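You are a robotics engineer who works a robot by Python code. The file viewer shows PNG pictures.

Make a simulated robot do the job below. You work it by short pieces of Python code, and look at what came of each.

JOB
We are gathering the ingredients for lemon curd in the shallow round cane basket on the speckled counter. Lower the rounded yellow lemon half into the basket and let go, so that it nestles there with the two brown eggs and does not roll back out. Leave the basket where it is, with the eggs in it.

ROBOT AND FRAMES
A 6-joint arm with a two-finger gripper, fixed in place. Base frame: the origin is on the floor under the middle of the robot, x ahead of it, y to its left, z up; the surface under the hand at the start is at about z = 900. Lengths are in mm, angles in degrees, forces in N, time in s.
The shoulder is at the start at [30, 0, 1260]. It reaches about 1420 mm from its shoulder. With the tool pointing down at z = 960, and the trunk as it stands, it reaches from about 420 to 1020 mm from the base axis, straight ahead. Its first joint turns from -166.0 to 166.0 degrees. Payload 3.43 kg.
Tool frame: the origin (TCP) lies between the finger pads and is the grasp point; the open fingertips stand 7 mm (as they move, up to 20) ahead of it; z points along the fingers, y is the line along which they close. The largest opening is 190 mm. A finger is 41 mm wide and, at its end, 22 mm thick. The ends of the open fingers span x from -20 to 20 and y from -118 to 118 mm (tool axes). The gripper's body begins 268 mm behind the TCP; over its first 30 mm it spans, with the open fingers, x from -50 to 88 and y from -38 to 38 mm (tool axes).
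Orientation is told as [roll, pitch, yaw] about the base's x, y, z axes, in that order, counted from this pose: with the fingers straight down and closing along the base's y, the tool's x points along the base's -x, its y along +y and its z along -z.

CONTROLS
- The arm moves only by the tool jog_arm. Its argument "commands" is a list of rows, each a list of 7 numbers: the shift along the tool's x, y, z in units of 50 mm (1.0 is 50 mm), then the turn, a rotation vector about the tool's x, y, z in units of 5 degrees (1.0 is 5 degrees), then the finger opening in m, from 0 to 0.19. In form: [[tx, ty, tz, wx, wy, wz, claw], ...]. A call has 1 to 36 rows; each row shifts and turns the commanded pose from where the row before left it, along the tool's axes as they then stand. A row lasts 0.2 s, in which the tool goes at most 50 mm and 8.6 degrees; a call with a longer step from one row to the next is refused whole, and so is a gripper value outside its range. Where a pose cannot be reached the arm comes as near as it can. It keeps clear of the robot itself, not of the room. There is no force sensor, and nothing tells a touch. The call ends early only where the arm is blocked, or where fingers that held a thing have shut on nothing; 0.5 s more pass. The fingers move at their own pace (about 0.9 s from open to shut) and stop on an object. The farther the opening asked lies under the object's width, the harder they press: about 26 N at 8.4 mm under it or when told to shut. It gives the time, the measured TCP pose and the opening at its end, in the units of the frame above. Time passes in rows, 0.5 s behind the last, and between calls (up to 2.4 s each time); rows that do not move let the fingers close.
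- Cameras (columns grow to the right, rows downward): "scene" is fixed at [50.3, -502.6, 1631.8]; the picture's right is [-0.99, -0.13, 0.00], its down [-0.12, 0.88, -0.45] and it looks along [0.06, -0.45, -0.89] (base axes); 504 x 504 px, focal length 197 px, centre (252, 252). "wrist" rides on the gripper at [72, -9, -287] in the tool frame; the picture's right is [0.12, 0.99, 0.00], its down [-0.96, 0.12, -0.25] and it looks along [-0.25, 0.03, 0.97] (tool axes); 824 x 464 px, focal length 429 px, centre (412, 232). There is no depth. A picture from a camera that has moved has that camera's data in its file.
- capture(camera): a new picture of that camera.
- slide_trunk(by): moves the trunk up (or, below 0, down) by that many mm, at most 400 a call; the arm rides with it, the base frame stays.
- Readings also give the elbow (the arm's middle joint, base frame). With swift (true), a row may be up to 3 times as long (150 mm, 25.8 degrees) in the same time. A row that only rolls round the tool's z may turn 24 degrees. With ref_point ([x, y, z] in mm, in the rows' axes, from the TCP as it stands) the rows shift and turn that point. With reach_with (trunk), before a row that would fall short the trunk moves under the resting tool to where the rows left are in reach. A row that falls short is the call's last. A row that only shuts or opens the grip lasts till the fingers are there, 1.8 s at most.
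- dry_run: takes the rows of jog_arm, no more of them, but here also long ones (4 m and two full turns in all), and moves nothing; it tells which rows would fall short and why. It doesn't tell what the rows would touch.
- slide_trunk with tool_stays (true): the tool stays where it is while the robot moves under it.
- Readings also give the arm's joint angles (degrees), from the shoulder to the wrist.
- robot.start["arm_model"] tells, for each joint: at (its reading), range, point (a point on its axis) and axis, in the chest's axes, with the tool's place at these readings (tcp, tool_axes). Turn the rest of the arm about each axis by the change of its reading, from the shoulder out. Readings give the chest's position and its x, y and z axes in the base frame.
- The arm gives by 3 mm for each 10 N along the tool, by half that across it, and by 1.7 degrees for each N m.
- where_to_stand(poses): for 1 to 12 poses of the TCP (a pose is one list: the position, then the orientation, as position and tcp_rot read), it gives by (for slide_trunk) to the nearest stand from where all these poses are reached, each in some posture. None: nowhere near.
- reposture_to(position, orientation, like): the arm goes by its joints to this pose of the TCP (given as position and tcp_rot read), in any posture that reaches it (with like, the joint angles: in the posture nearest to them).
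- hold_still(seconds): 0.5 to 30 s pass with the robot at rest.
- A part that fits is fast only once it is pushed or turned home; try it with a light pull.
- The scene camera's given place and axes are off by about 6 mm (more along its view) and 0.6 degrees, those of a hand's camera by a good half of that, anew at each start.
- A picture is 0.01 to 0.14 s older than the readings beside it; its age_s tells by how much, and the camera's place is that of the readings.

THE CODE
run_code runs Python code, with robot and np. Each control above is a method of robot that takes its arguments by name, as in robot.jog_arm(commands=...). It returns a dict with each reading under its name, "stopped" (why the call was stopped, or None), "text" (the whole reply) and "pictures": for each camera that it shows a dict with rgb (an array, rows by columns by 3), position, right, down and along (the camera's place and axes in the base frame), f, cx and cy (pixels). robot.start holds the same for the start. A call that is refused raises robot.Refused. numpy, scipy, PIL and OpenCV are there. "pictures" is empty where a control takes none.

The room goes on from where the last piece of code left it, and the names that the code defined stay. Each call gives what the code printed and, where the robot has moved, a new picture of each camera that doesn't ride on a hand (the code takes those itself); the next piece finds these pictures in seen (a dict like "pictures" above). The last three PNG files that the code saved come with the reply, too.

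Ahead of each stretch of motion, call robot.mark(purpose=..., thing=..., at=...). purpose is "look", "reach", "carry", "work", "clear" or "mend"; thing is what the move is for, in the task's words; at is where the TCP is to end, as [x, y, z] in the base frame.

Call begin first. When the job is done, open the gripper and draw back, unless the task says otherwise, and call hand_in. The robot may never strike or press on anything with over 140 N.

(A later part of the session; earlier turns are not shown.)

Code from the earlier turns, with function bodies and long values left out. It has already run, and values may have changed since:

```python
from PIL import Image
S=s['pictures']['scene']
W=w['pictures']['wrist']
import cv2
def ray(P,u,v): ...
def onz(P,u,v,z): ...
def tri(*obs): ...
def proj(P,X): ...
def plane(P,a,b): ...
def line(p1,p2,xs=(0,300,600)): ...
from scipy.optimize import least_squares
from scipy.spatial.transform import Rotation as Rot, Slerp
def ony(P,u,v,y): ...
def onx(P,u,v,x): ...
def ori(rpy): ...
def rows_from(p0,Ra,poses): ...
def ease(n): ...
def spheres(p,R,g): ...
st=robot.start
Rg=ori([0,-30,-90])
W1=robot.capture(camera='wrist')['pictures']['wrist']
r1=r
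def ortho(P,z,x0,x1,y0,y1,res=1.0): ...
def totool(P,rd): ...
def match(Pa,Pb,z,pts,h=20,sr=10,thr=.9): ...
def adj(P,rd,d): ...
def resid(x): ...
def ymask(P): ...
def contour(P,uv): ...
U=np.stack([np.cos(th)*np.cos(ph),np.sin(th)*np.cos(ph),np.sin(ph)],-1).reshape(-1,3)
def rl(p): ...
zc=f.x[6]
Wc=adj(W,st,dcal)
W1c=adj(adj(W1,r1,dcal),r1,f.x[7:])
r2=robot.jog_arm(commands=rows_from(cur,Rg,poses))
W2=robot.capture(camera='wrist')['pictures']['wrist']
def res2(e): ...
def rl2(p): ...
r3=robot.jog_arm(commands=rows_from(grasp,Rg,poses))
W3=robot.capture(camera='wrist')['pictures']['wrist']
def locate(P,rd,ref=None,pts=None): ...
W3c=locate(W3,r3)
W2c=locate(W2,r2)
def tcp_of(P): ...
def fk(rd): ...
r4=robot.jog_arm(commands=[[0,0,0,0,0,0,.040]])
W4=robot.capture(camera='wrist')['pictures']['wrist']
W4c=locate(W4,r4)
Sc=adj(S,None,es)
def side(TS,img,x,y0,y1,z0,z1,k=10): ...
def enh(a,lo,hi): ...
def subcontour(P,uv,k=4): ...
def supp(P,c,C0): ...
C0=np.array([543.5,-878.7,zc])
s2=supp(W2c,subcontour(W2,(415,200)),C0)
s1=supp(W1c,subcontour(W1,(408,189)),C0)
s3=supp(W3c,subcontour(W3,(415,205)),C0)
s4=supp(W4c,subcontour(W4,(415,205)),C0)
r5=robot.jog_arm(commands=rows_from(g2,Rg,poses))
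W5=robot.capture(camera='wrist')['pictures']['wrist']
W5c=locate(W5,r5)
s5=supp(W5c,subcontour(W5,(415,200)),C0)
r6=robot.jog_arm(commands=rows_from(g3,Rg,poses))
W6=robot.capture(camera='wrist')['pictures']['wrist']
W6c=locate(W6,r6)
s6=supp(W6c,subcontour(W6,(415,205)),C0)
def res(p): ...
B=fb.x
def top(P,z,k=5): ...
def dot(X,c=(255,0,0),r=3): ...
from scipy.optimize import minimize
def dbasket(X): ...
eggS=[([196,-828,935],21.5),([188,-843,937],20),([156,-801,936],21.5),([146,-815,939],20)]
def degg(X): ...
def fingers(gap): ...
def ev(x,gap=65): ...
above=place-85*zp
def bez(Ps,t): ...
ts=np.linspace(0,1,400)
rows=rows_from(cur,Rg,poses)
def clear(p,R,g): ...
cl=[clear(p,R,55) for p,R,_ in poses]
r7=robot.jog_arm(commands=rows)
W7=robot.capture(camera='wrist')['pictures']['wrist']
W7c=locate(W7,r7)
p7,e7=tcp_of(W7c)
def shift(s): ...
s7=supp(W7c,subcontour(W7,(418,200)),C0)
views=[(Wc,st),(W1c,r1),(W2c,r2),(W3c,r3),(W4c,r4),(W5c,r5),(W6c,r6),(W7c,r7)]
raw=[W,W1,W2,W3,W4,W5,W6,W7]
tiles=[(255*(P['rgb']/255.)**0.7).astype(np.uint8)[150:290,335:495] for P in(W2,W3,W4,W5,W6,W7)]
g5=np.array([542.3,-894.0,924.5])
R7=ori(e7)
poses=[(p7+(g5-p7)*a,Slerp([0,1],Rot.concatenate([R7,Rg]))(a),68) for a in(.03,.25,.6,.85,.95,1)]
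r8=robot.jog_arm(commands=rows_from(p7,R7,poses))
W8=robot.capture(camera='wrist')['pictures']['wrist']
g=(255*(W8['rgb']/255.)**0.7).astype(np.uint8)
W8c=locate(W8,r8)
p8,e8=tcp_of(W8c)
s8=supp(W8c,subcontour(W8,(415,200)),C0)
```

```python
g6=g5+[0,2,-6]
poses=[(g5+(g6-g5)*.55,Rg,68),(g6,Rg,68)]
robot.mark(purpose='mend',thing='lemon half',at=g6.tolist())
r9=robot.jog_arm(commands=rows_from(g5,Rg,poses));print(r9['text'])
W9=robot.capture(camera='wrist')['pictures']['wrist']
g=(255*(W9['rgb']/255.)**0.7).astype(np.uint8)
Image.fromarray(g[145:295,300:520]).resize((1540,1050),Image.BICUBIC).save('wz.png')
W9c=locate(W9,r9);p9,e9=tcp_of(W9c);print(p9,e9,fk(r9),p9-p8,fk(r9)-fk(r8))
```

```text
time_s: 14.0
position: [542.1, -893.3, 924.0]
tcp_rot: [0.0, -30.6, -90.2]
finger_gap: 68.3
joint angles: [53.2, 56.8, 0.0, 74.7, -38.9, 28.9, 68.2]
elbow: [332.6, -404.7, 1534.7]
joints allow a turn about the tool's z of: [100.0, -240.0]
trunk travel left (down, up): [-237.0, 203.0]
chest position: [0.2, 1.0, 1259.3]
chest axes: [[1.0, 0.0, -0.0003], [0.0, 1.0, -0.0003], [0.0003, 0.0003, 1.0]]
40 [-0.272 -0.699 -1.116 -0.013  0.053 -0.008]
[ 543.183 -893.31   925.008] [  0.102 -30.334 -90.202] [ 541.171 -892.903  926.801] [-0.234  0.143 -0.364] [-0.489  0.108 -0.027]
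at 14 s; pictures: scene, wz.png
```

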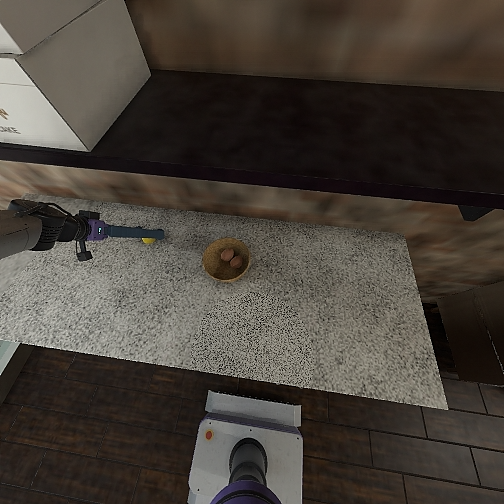

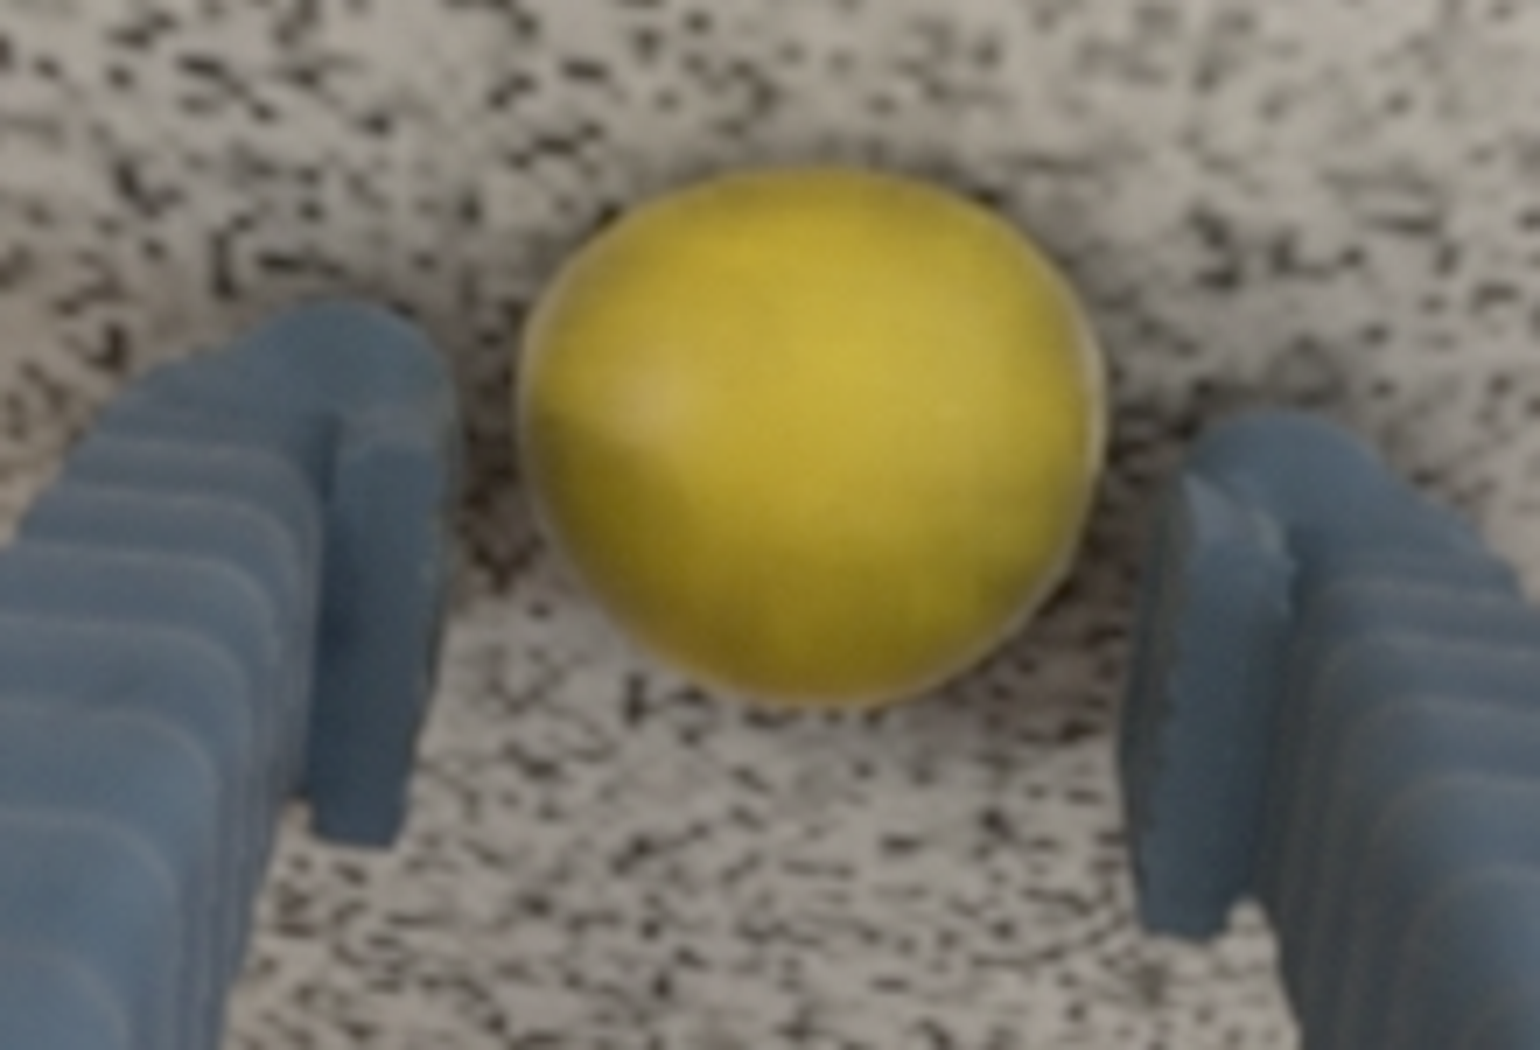

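```python
g7=g5+[0,0.7,0]
poses=[(g7,Rg,68),(g7,Rg,63),(g7,Rg,52)]
robot.mark(purpose='mend',thing='lemon half',at=g7.tolist())
r10=robot.jog_arm(commands=rows_from(g6,Rg,poses));print(r10['text'])
W10=robot.capture(camera='wrist')['pictures']['wrist']
g=(255*(W10['rgb']/255.)**0.7).astype(np.uint8)
Image.fromarray(g[145:295,300:520]).resize((1540,1050),Image.BICUBIC).save('wz.png')
W10c=locate(W10,r10);p10,e10=tcp_of(W10c);print(p10,e10,fk(r10))
s10=supp(W10c,subcontour(W10,(415,200)),C0);print(shift(s8),shift(s10))
```

```text
time_s: 15.4
position: [541.3, -891.3, 925.2]
tcp_rot: [0.0, -29.9, -90.1]
finger_gap: 58.6
joint angles: [53.3, 56.7, 0.0, 74.4, -37.5, 29.4, 66.8]
elbow: [329.1, -403.7, 1537.4]
joints allow a turn about the tool's z of: [100.0, -240.0]
trunk travel left (down, up): [-237.0, 203.0]
chest position: [0.6, 0.6, 1259.2]
chest axes: [[1.0, 0.0, -0.0006], [0.0, 1.0, 0.0001], [0.0006, -0.0001, 1.0]]
40 [-0.428 -1.038 -0.941 -0.043  0.091 -0.051]
[ 542.153 -891.89   925.313] [ -0.032 -29.805 -90.125] [ 540.73  -891.937  927.689]
[-0.807 -3.697  0.319] [-2.224 -3.497 -0.247]
at 15 s; pictures: scene, wz.png
```

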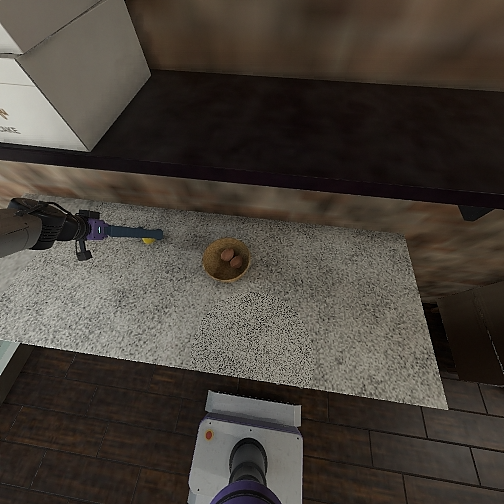

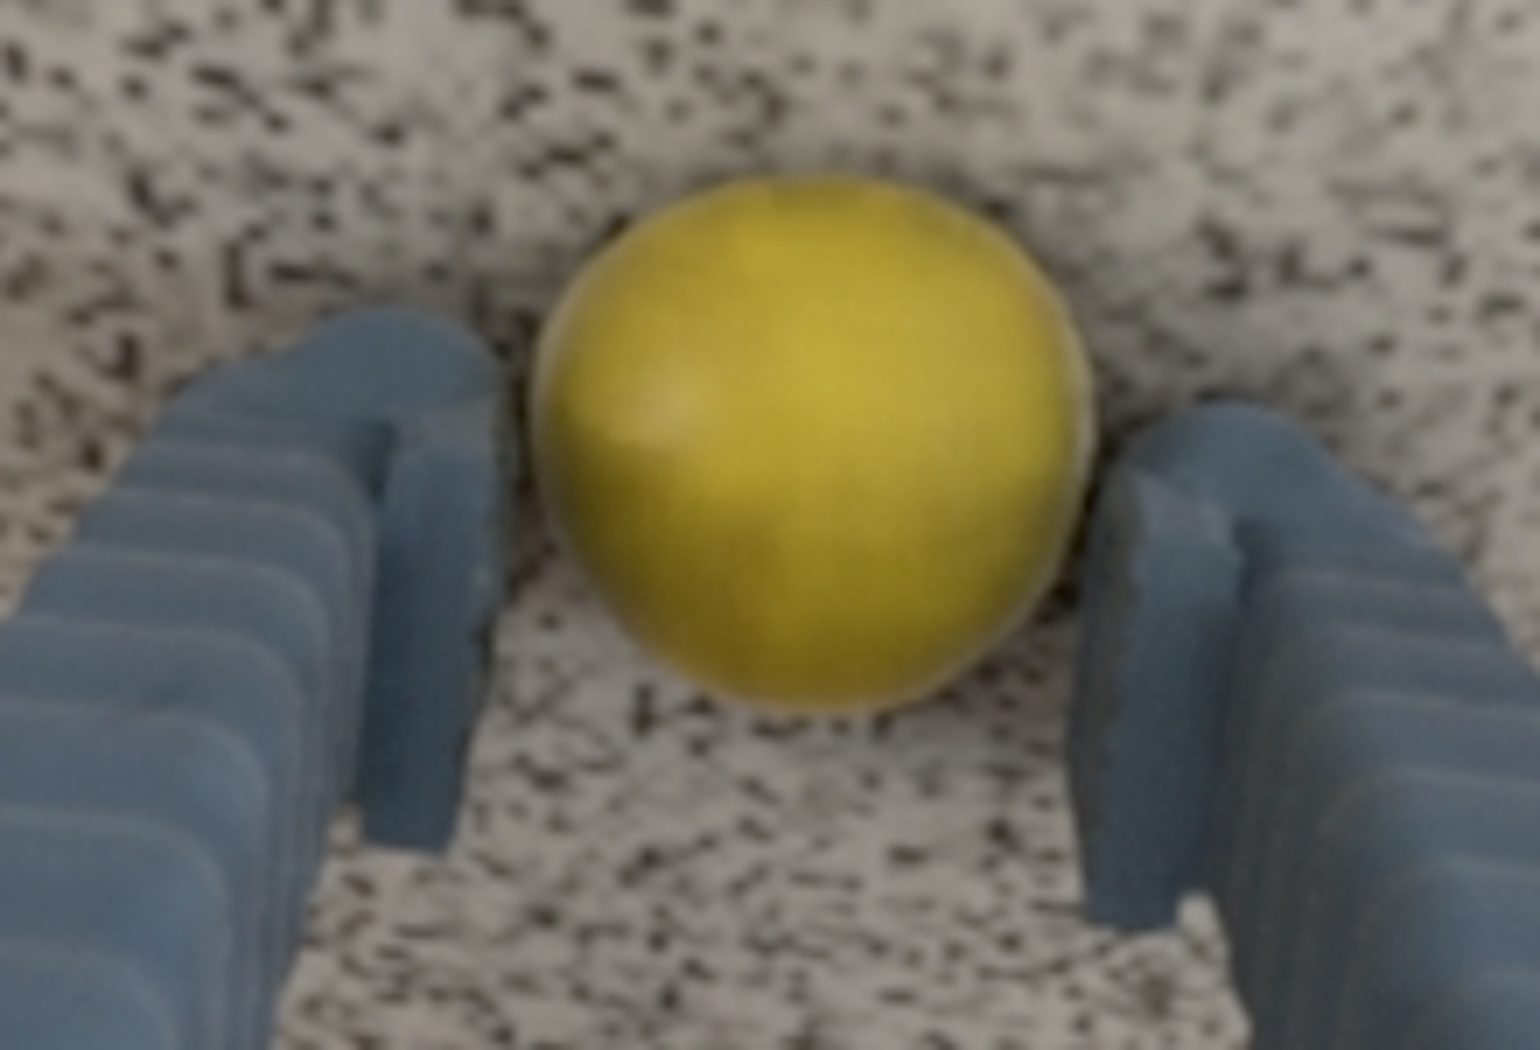

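```python
R10=ori(e10);Lw=np.array([541.6,-882.2,zc])
Lt=R10.inv().apply(U[::7]*[29,29.5,34]+Lw-p10);Lc=R10.inv().apply(Lw-p10);print(Lc)
def fingers(gap):
    P=[]
    for z,hw,yi,yo in[(13,10,7,15),(9,19,5,17),(4,20.5,1,20),(-4,20.5,0,14),(-4,15,0,26),(-12,20.5,0,10),(-12,14.5,0,30),(-34,20.5,0,8),(-20,15,8,31),(-30,15,8,30.5),(-40,15,8,29.5),(-50,15,6,29),(-60,15.5,5,28),(-80,16,2,27),(-100,16,0,26)]:
        for sx in(-1,0,1):
            for sy in(-1,1):
                for y in(yi,(yi+yo)/2,yo): P.append([sx*hw,sy*(gap/2+y),z])
    return np.array(P)
def ev(x,gap=66):
    p=np.array(x[:3]);R=ori(x[3:]);F=p+R.apply(fingers(gap));F0=p+R.apply(fingers(58.6));L=p+R.apply(Lt)
    return dict(fb=dbasket(F).min(),fb0=dbasket(F0).min(),fe=min(degg(F).min(),degg(F0).min()),lb=dbasket(L).min(),le=degg(L).min(),wy=(p-415*R.apply([0,0,1]))[1],lc=p+R.apply(Lc))
def solve(wy,lb):
    def cost(x):
        e=ev(x);return -min(e['fb'],e['fe']+0,e['le']+1)+abs(e['lb']-lb)+max(0,wy-e['wy'])+.03*abs(x[3])+.3*max(0,e['lc'][2]-921-lb)
    best=min((minimize(cost,[198,-778,940,0,-20,yw],method='Nelder-Mead',options=dict(maxfev=1500,initial_simplex=np.array([198,-778,940,0,-20,yw])+np.r_[np.zeros((1,6)),np.eye(6)*4])) for yw in(-115,-122,-128)),key=lambda o:o.fun)
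    print(wy,best.x.round(1),{k:np.round(v,1).tolist() for k,v in ev(best.x).items()});return best.x
for lb in(1,5,9): solve(-662,lb)
```

```text
[17.118 -0.568 10.392]
-662 [ 197.5 -779.6  940.     0.2  -22.5 -121.5] {'fb': 0.1, 'fb0': 2.0, 'fe': 0.1, 'lb': 1.0, 'le': 7.0, 'wy': -643.1, 'lc': [203.2, -769.2, 923.8]}
-662 [ 197.2 -779.5  944.3   -0.8  -20.  -122.1] {'fb': 1.7, 'fb0': 4.5, 'fe': 1.7, 'lb': 5.0, 'le': 6.6, 'wy': -662.0, 'lc': [203.2, -768.5, 928.7]}
-662 [ 196.7 -781.5  949.4   -0.4  -22.9 -123.2] {'fb': 2.9, 'fb0': 5.8, 'fe': 2.9, 'lb': 9.0, 'le': 4.5, 'wy': -648.1, 'lc': [202.6, -771.4, 933.2]}
at 15 s; pictures: none, as the robot has not moved
```

```python
Rp=ori([0,-21,-122]);place=np.array([197.4,-779.6,941.]);zp=Rp.apply([0,0,1])
above=place-80*zp;print(above)
cur=p10.copy()
ctrl=[cur,cur+[0,55,105],np.array([400,-795,1070.]),above+[40,5,30],above]
pts=np.array([bez(ctrl,t) for t in ts]);sl=np.r_[0,np.cumsum(np.linalg.norm(np.diff(pts,axis=0),axis=1))]
n=18;t=np.arange(1,n+1)/n;ss=.06*t+.94*(3*t*t-2*t**3)
poses=[]
for s_ in ss:
    p=bez(ctrl,np.interp(s_*sl[-1],sl,ts));a=np.clip((s_-.08)/.92,0,1)
    poses.append((p,Slerp([0,1],Rot.concatenate([Rg,Rp]))(a),52))
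cl=[clear(p,R,58) for p,R,_ in poses];print(cl,[round(p[2]) for p,_,_ in poses])
rows=rows_from(cur,Rg,poses)
d=robot.dry_run(commands=rows);print(d['text'])
assert 'every row is in reach' in d['text'] and min(cl)>25
robot.mark(purpose='carry',thing='lemon half',at=above.tolist())
r11=robot.jog_arm(commands=rows);print(r11['text'])
W11=robot.capture(camera='wrist')['pictures']['wrist']
Image.fromarray((255*(W11['rgb']/255.)**0.7).astype(np.uint8)).resize((1648,928),Image.LANCZOS).save('w.png')
```

```text
[ 212.592 -755.287 1015.686]
[48, 44, 40, 36, 36, 40, 41, 41, 43, 46, 49, 51, 53, 54, 54, 54, 53, 53] [930, 940, 954, 972, 990, 1007, 1021, 1032, 1039, 1043, 1045, 1044, 1041, 1036, 1030, 1024, 1018, 1016]
every row is in reach
time_s: 19.5
position: [212.3, -758.8, 1014.0]
tcp_rot: [-0.2, -21.2, -121.8]
finger_gap: 58.6
joint angles: [67.5, 35.5, 0.0, 103.7, -33.1, 32.7, 81.2]
elbow: [170.5, -338.7, 1698.5]
joints allow a turn about the tool's z of: [90.0, -250.0]
trunk travel left (down, up): [-237.0, 203.0]
chest position: [0.2, 0.6, 1259.2]
chest axes: [[1.0, 0.0, -0.0003], [0.0, 1.0, 0.0], [0.0003, 0.0, 1.0]]
at 19 s; pictures: scene, w.png
```

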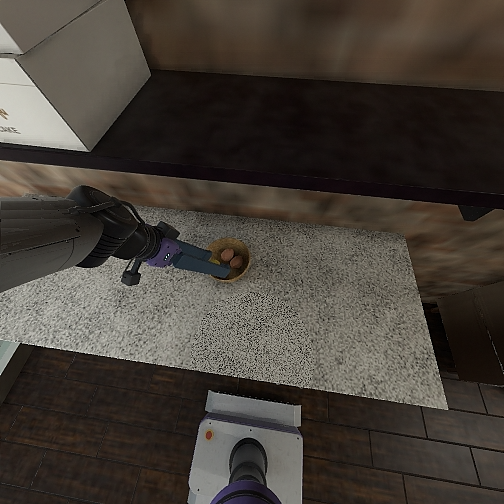

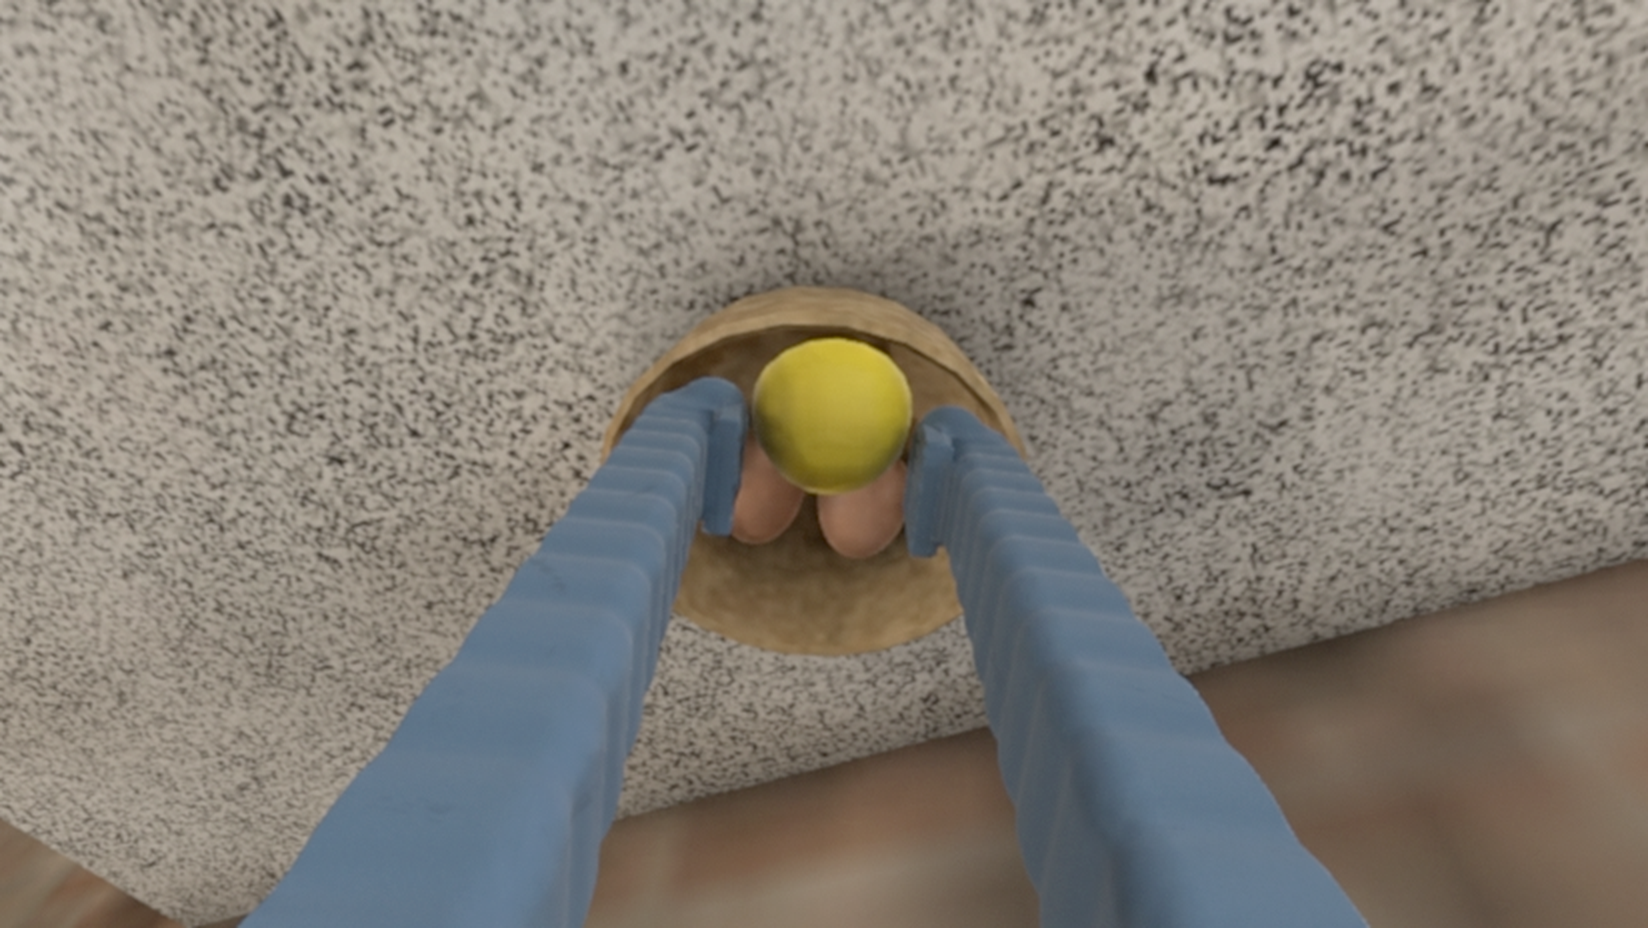

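```python
W11c=locate(W11,r11,pts=[(x,y) for x in range(130,600,35) for y in range(-1020,-560,35)]);p11,e11=tcp_of(W11c);print(p11,e11,fk(r11))
k=5;x0,y0=280,125
g=np.array(Image.fromarray((255*(W11['rgb']/255.)**0.7).astype(np.uint8)[y0:345,x0:540]).resize((260*k,220*k),Image.BICUBIC))
def dots(Xs,c):
    for u in (proj(W11c,np.array(Xs,float))-[x0,y0])*k: cv2.circle(g,(int(u[0]),int(u[1])),2,c,-1)
a=np.linspace(0,2*np.pi,60)
for rr in(83,89.4): dots(np.c_[B[0]+rr*np.cos(a),B[1]+rr*np.sin(a),np.full(60,977.3)],(255,0,0))
for c,r_ in eggS:
    u=(proj(W11c,c)-[x0,y0])*k;cv2.circle(g,(int(u[0]),int(u[1])),int(r_*429*k/((np.array(c)-W11c['position'])@W11c['along'])),(0,255,0),1)
dots(p11+ori(e11).apply(Lt[:13]),(0,0,255))
Image.fromarray(g).save('wz.png')
print('egg tips',tri((Wc,215+375/7,372/7),(W11c,858/2,548/2)))
for t_ in np.linspace(0,1,9):
    p=p11+(place-p11)*t_;print(p.round(),{k:np.round(v,1).tolist() for k,v in ev(np.r_[p,0,-21,-122]).items()},clear(p,Rp,60))
```

```text
45 [ 0.347  0.852  0.664 -0.086  0.127  0.066]
[ 214.339 -757.792 1014.146] [  -0.228  -21.078 -121.772] [ 210.757 -756.263 1015.542]
egg tips (array([ 175.5, -861.5,  932.5]), [1.7, 1.7])
[ 214. -758. 1014.] {'fb': 21.9, 'fb0': 21.9, 'fe': 66.9, 'lb': 23.5, 'le': 58.3, 'wy': -631.7, 'lc': [220.4, -747.1, 998.3]} 51
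[ 212. -761. 1005.] {'fb': 12.9, 'fb0': 13.3, 'fe': 57.7, 'lb': 14.9, 'le': 49.5, 'wy': -634.4, 'lc': [218.2, -749.8, 989.2]} 51
[ 210. -763.  996.] {'fb': 5.6, 'fb0': 7.6, 'fe': 48.7, 'lb': 6.8, 'le': 40.9, 'wy': -637.1, 'lc': [216.1, -752.5, 980.0]} 48
[ 208. -766.  987.] {'fb': 2.4, 'fb0': 4.9, 'fe': 39.9, 'lb': 0.2, 'le': 32.8, 'wy': -639.8, 'lc': [214.0, -755.3, 970.9]} 45
[ 206. -769.  978.] {'fb': 2.4, 'fb0': 5.1, 'fe': 31.0, 'lb': 2.4, 'le': 25.3, 'wy': -642.6, 'lc': [211.9, -758.0, 961.7]} 43
[ 204. -771.  968.] {'fb': 0.1, 'fb0': 2.9, 'fe': 22.2, 'lb': 4.4, 'le': 18.7, 'wy': -645.3, 'lc': [209.8, -760.7, 952.6]} 42
[ 202. -774.  959.] {'fb': -0.6, 'fb0': 2.3, 'fe': 13.8, 'lb': 5.7, 'le': 13.7, 'wy': -648.0, 'lc': [207.6, -763.5, 943.5]} 42
[ 200. -777.  950.] {'fb': 0.0, 'fb0': 2.8, 'fe': 6.2, 'lb': 5.6, 'le': 9.7, 'wy': -650.8, 'lc': [205.5, -766.2, 934.3]} 43
[ 197. -780.  941.] {'fb': 0.8, 'fb0': 2.9, 'fe': 0.6, 'lb': 2.3, 'le': 7.0, 'wy': -653.5, 'lc': [203.4, -768.9, 925.2]} 44
at 19 s; pictures: wz.png
```

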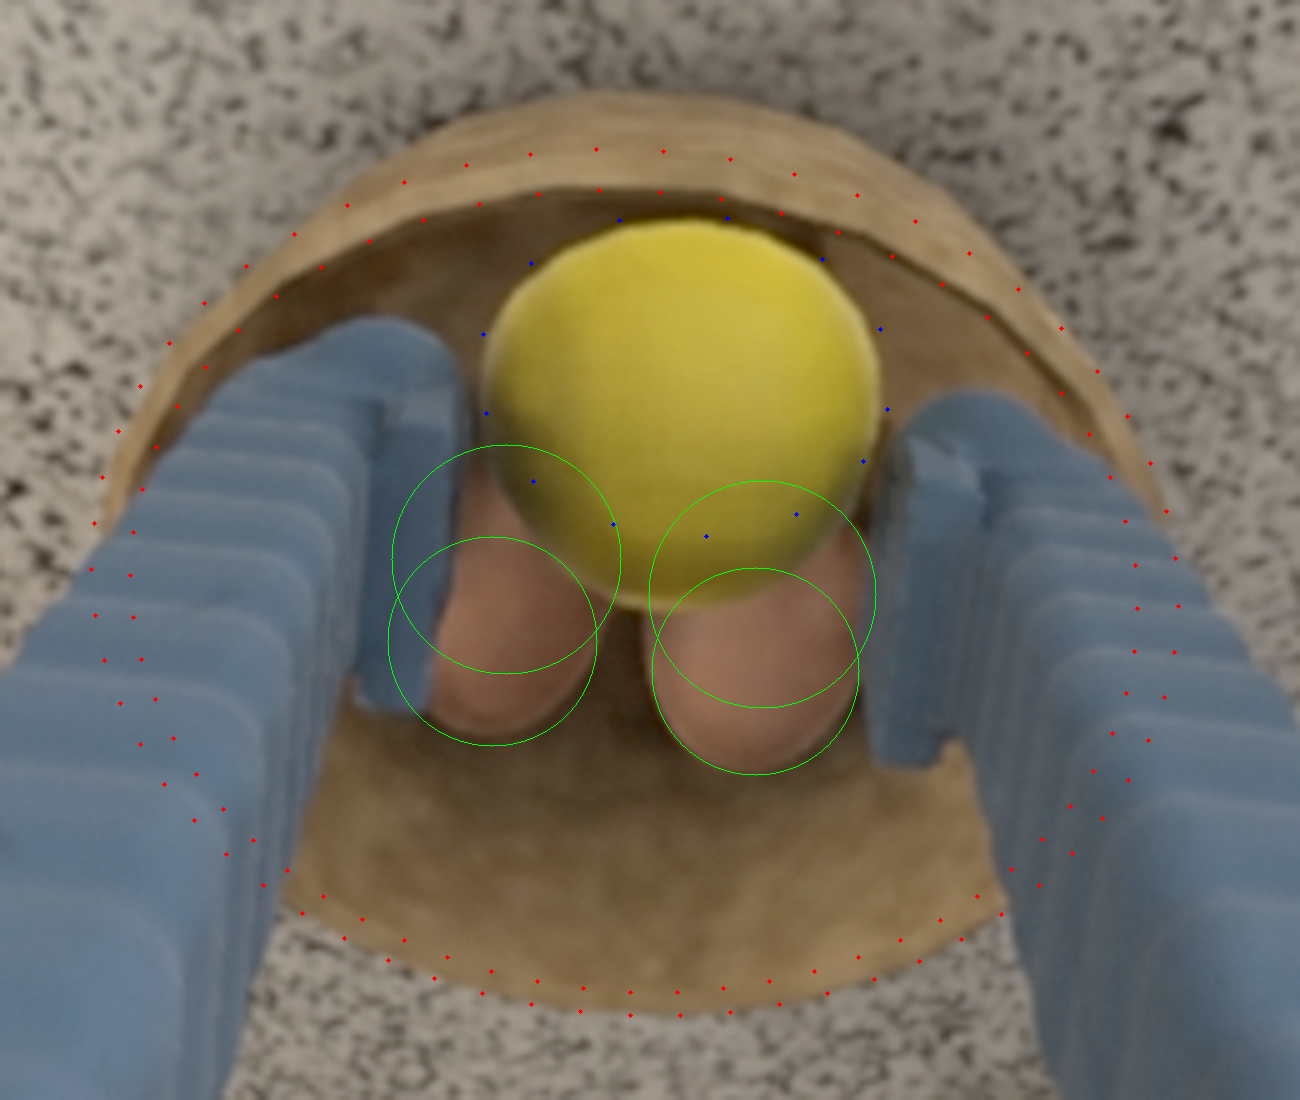

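```python
place=np.array([197.3,-779.8,941.5])
way=[(210.5,-763,1010),(203,-772.5,998),(198.3,-778.5,981),(196.8,-780.6,965),(196.8,-780.6,953),(197.1,-780.1,945.5),place]
for p in way: print(p,{k:np.round(v,1).tolist() for k,v in ev(np.r_[p,0,-21,-122]).items()},clear(p,Rp,60))
R11=ori(e11)
rows=rows_from(p11,R11,[(np.array(p,float),Rp,52) for p in way])
robot.mark(purpose='carry',thing='lemon half',at=place.tolist())
r12=robot.jog_arm(commands=rows);print(r12['text'])
W12=robot.capture(camera='wrist')['pictures']['wrist']
PT=[(x,y) for x in range(130,600,35) for y in range(-1020,-560,35)]
W12c=locate(W12,r12,pts=PT);p12,e12=tcp_of(W12c);print(p12,e12,{k:np.round(v,1).tolist() for k,v in ev(np.r_[p12,e12]).items()})
def overlay(P,name,k=4,x0=250,y0=100,x1=580,y1=370):
    g=np.array(Image.fromarray((255*(P['rgb']/255.)**0.7).astype(np.uint8)[y0:y1,x0:x1]).resize(((x1-x0)*k,(y1-y0)*k),Image.BICUBIC))
    a=np.linspace(0,2*np.pi,60)
    for rr in(83,89.4):
        for u in (proj(P,np.c_[B[0]+rr*np.cos(a),B[1]+rr*np.sin(a),np.full(60,977.3)])-[x0,y0])*k: cv2.circle(g,(int(u[0]),int(u[1])),2,(255,0,0),-1)
    for c,r_ in eggS:
        u=(proj(P,c)-[x0,y0])*k;cv2.circle(g,(int(u[0]),int(u[1])),int(r_*429*k/((np.array(c)-P['position'])@P['along'])),(0,255,0),1)
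    Image.fromarray(g).save(name)
overlay(W12c,'wz.png')
```

```text
(210.5, -763, 1010) {'fb': 18.2, 'fb0': 18.8, 'fe': 59.8, 'lb': 20.5, 'le': 51.0, 'wy': -636.9, 'lc': [216.5, -752.3, 994.2]} 48
(203, -772.5, 998) {'fb': 13.4, 'fb0': 15.3, 'fe': 43.5, 'lb': 12.9, 'le': 34.4, 'wy': -646.4, 'lc': [209.0, -761.8, 982.2]} 39
(198.3, -778.5, 981) {'fb': 11.4, 'fb0': 13.8, 'fe': 25.8, 'lb': 15.1, 'le': 17.5, 'wy': -652.4, 'lc': [204.3, -767.8, 965.2]} 33
(196.8, -780.6, 965) {'fb': 5.4, 'fb0': 8.3, 'fe': 12.9, 'lb': 15.2, 'le': 7.7, 'wy': -654.5, 'lc': [202.8, -769.9, 949.2]} 34
(196.8, -780.6, 953) {'fb': 3.3, 'fb0': 6.2, 'fe': 4.4, 'lb': 11.0, 'le': 5.7, 'wy': -654.5, 'lc': [202.8, -769.9, 937.2]} 38
(197.1, -780.1, 945.5) {'fb': 1.8, 'fb0': 4.6, 'fe': 1.2, 'lb': 5.9, 'le': 6.0, 'wy': -654.0, 'lc': [203.1, -769.4, 929.7]} 42
[ 197.3 -779.8  941.5] {'fb': 1.0, 'fb0': 3.3, 'fe': 0.5, 'lb': 2.8, 'le': 6.8, 'wy': -653.7, 'lc': [203.3, -769.1, 925.7]} 44
time_s: 21.2
position: [196.3, -777.6, 942.8]
tcp_rot: [0.3, -21.2, -122.4]
finger_gap: 58.6
joint angles: [69.5, 41.4, 0.0, 103.6, -39.0, 26.9, 86.7]
elbow: [174.4, -385.0, 1657.2]
joints allow a turn about the tool's z of: [80.0, -260.0]
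trunk travel left (down, up): [-237.0, 203.0]
chest position: [0.3, 0.7, 1259.2]
chest axes: [[1.0, 0.0, -0.0004], [0.0, 1.0, 0.0], [0.0004, 0.0, 1.0]]
33 [ 0.139  0.353  0.432 -0.053  0.093 -0.007]
[ 197.569 -778.572  943.212] [   0.25   -21.109 -122.41 ] {'fb': -0.2, 'fb0': 2.7, 'fe': 2.2, 'lb': 3.2, 'le': 7.4, 'wy': -651.4, 'lc': [203.7, -768.0, 927.4]}
at 21 s; pictures: scene, wz.png
```

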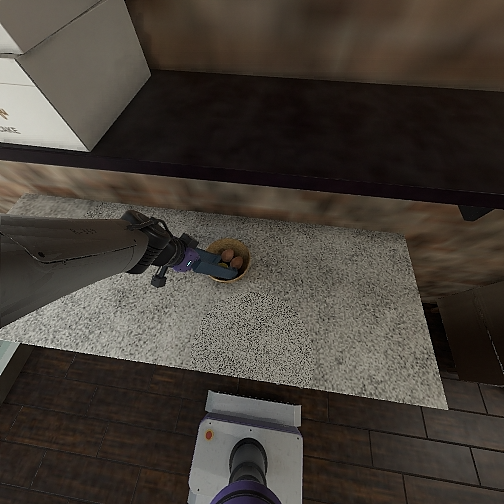

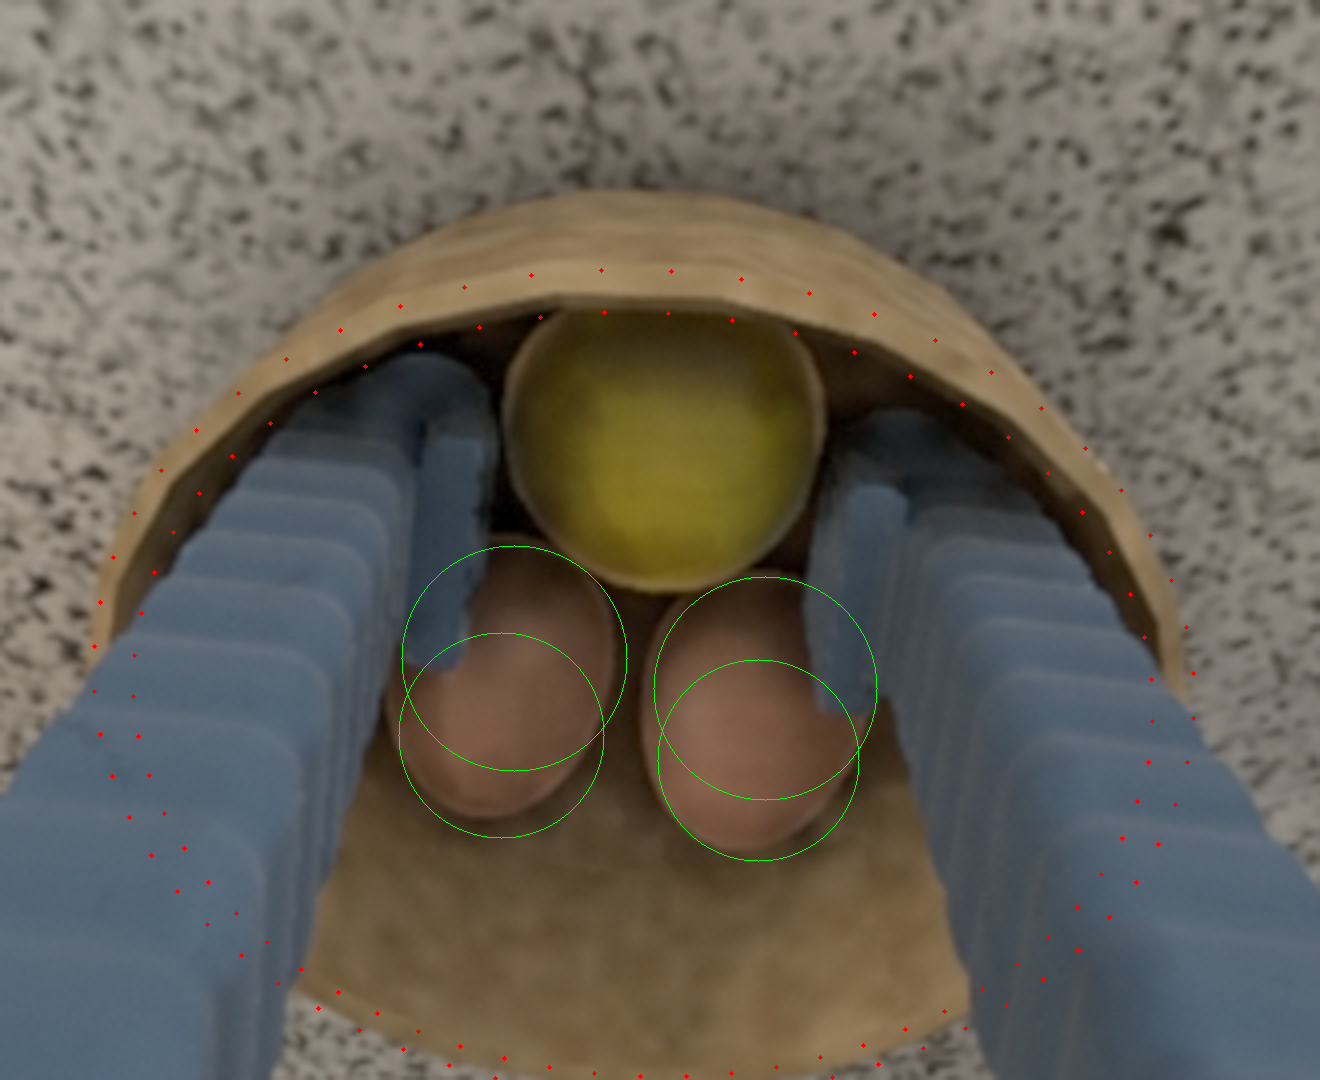

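```python
c0_=np.array([197.4,-779.2,942.4])
way=[(c0_,66),(c0_,66),((196.8,-780.2,949),66),((196.3,-781,963),68),((197.5,-779,983),72),((201,-770,1008),78),((207,-753,1036),95),((213,-731,1062),115),((218,-711,1082),130),((220,-700,1092),130)]
for p,g_ in way: print(p,{k:np.round(v,1).tolist() for k,v in ev(np.r_[p,0,-21,-122],g_).items() if k in('fb','fe','wy')},clear(p,Rp,g_))
rows=rows_from(c0_,Rp,[(np.array(p,float),Rp,g_) for p,g_ in way])
d=robot.dry_run(commands=rows);print(d['text']);assert 'every row is in reach' in d['text']
robot.mark(purpose='clear',thing='lemon half',at=[220,-700,1092])
r13=robot.jog_arm(commands=rows);print(r13['text'])
W13=robot.capture(camera='wrist')['pictures']['wrist']
W13c=locate(W13,r13,pts=PT)
overlay(W13c,'wz.png')
S13=robot.capture(camera='scene')['pictures']['scene']
Image.fromarray(np.hstack([S['rgb'][225:295,192:262],S13['rgb'][225:295,192:262]])).resize((1400,700),Image.BICUBIC).save('sz.png')
```

```text
[ 197.4 -779.2  942.4] {'fb': 0.6, 'fe': 1.2, 'wy': -653.1} 44
[ 197.4 -779.2  942.4] {'fb': 0.6, 'fe': 1.2, 'wy': -653.1} 44
(196.8, -780.2, 949) {'fb': 2.4, 'fe': 2.6, 'wy': -654.1} 40
(196.3, -781, 963) {'fb': 4.4, 'fe': 11.1, 'wy': -654.9} 35
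(197.5, -779, 983) {'fb': 9.9, 'fe': 27.0, 'wy': -652.9} 33
(201, -770, 1008) {'fb': 17.3, 'fe': 53.0, 'wy': -643.9} 41
(207, -753, 1036) {'fb': 43.3, 'fe': 86.2, 'wy': -626.9} 49
(213, -731, 1062) {'fb': 69.4, 'fe': 119.9, 'wy': -604.9} 65
(218, -711, 1082) {'fb': 91.8, 'fe': 147.5, 'wy': -584.9} 78
(220, -700, 1092) {'fb': 103.4, 'fe': 161.7, 'wy': -573.9} 87
every row is in reach
time_s: 23.9
position: [214.6, -697.1, 1091.3]
tcp_rot: [0.4, -21.2, -122.2]
finger_gap: 130.1
joint angles: [65.3, 26.0, 0.0, 109.1, -30.3, 36.4, 80.0]
elbow: [151.9, -264.7, 1752.0]
joints allow a turn about the tool's z of: [90.0, -250.0]
trunk travel left (down, up): [-237.0, 203.0]
chest position: [0.3, 0.5, 1259.2]
chest axes: [[1.0, 0.0, -0.0004], [0.0, 1.0, 0.0001], [0.0004, -0.0001, 1.0]]
60 [ 0.085  0.853  0.482 -0.092  0.058 -0.041]
at 24 s; pictures: scene, wz.png, sz.png
```

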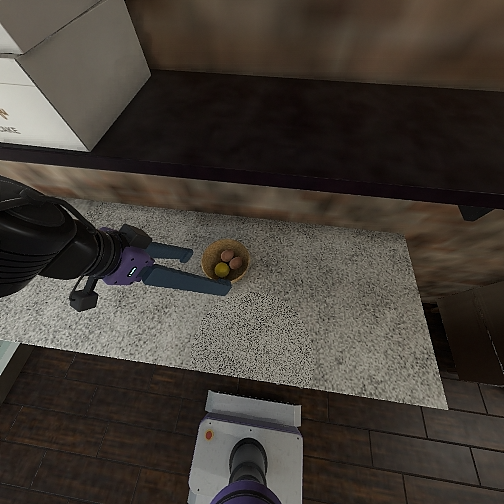

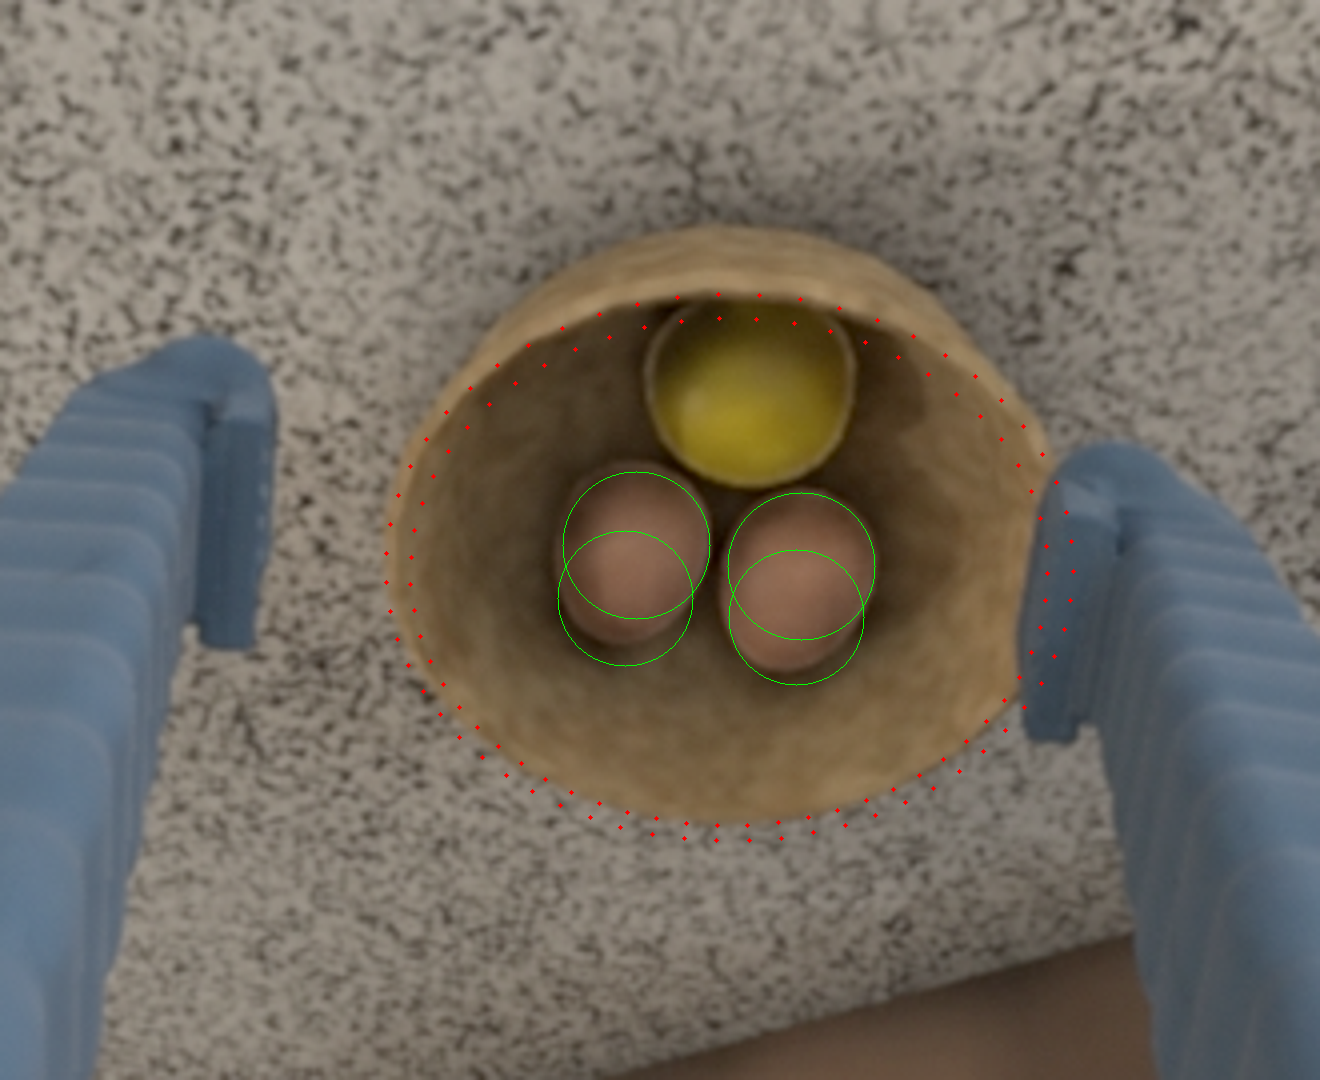

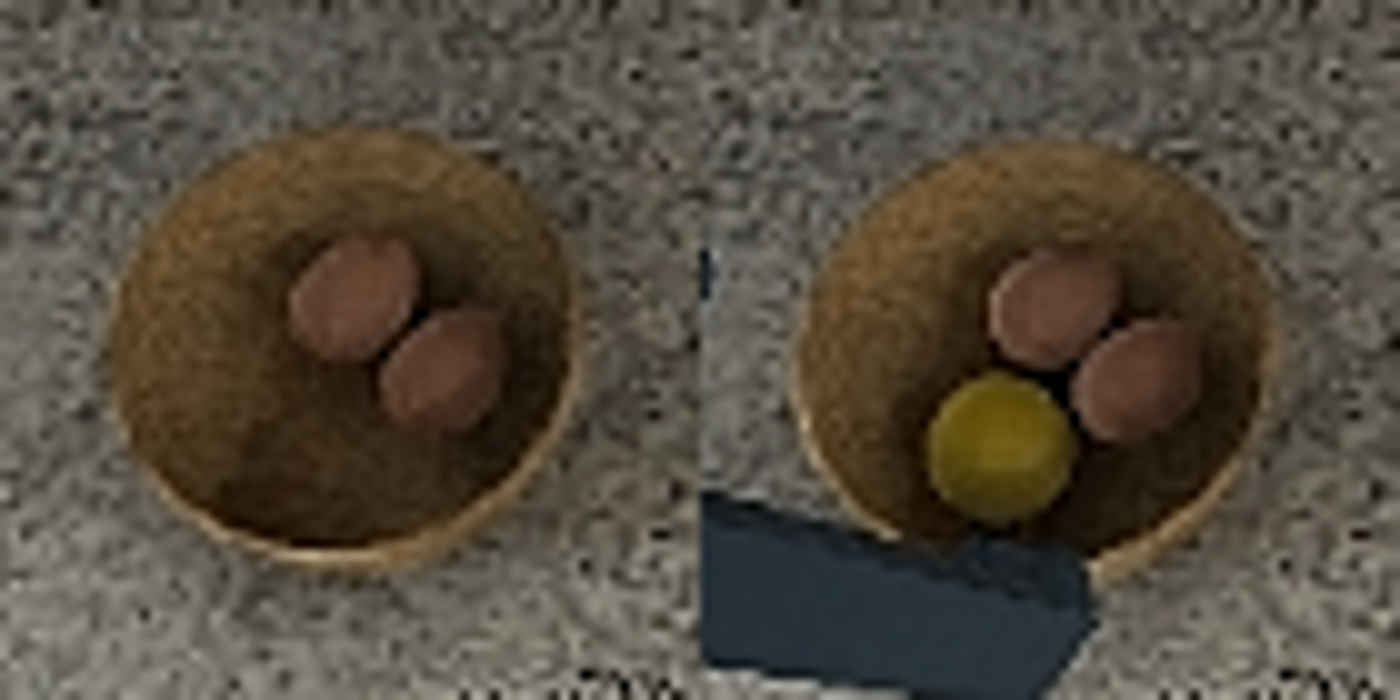

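```python
W14=robot.capture(camera='wrist')['pictures']['wrist']
for P in(W13,W14): print(contour(P,(437,203)).mean(0))
print('lemon',tri((W13c,250+750/4,100+385/4),(Sc,192+300/10,225+447/10)))
rim=np.array([(388,540),(415,425),(500,335),(600,292),(740,270),(880,300),(1000,385),(450,700),(560,785),(720,824),(880,797),(990,725)])/4+[250,100]
X=np.array([onz(W13c,u,v,B[2]) for u,v in rim])
ff=least_squares(lambda c:np.hypot(X[:,0]-c[0],X[:,1]-c[1])-c[2],[185,-800,89]);print(ff.x,'shift',ff.x[:2]-B[:2])
print('shelf area diff',np.abs(cv2.blur(S['rgb'][0:100,50:200].astype(float),(5,5))/S['rgb'][0:100,50:200].mean()-cv2.blur(S13['rgb'][0:100,50:200].astype(float),(5,5))/S13['rgb'][0:100,50:200].mean()).max())
Image.fromarray(W14['rgb']).save('w.png')
```

```text
[438.714 204.589]
[438.96  204.509]
lemon (array([ 204. , -773.7,  921.9]), [0.4, 0.4])
[ 187.375 -793.687   88.515] shift [2.629 6.388]
shelf area diff 0.10936378658044399
at 24 s; pictures: w.png
```

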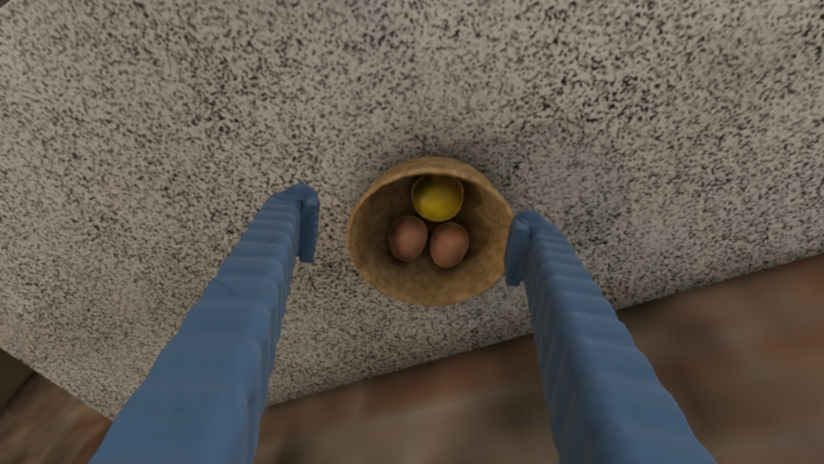

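Request:
hand_in()

```text
Handed in.
```

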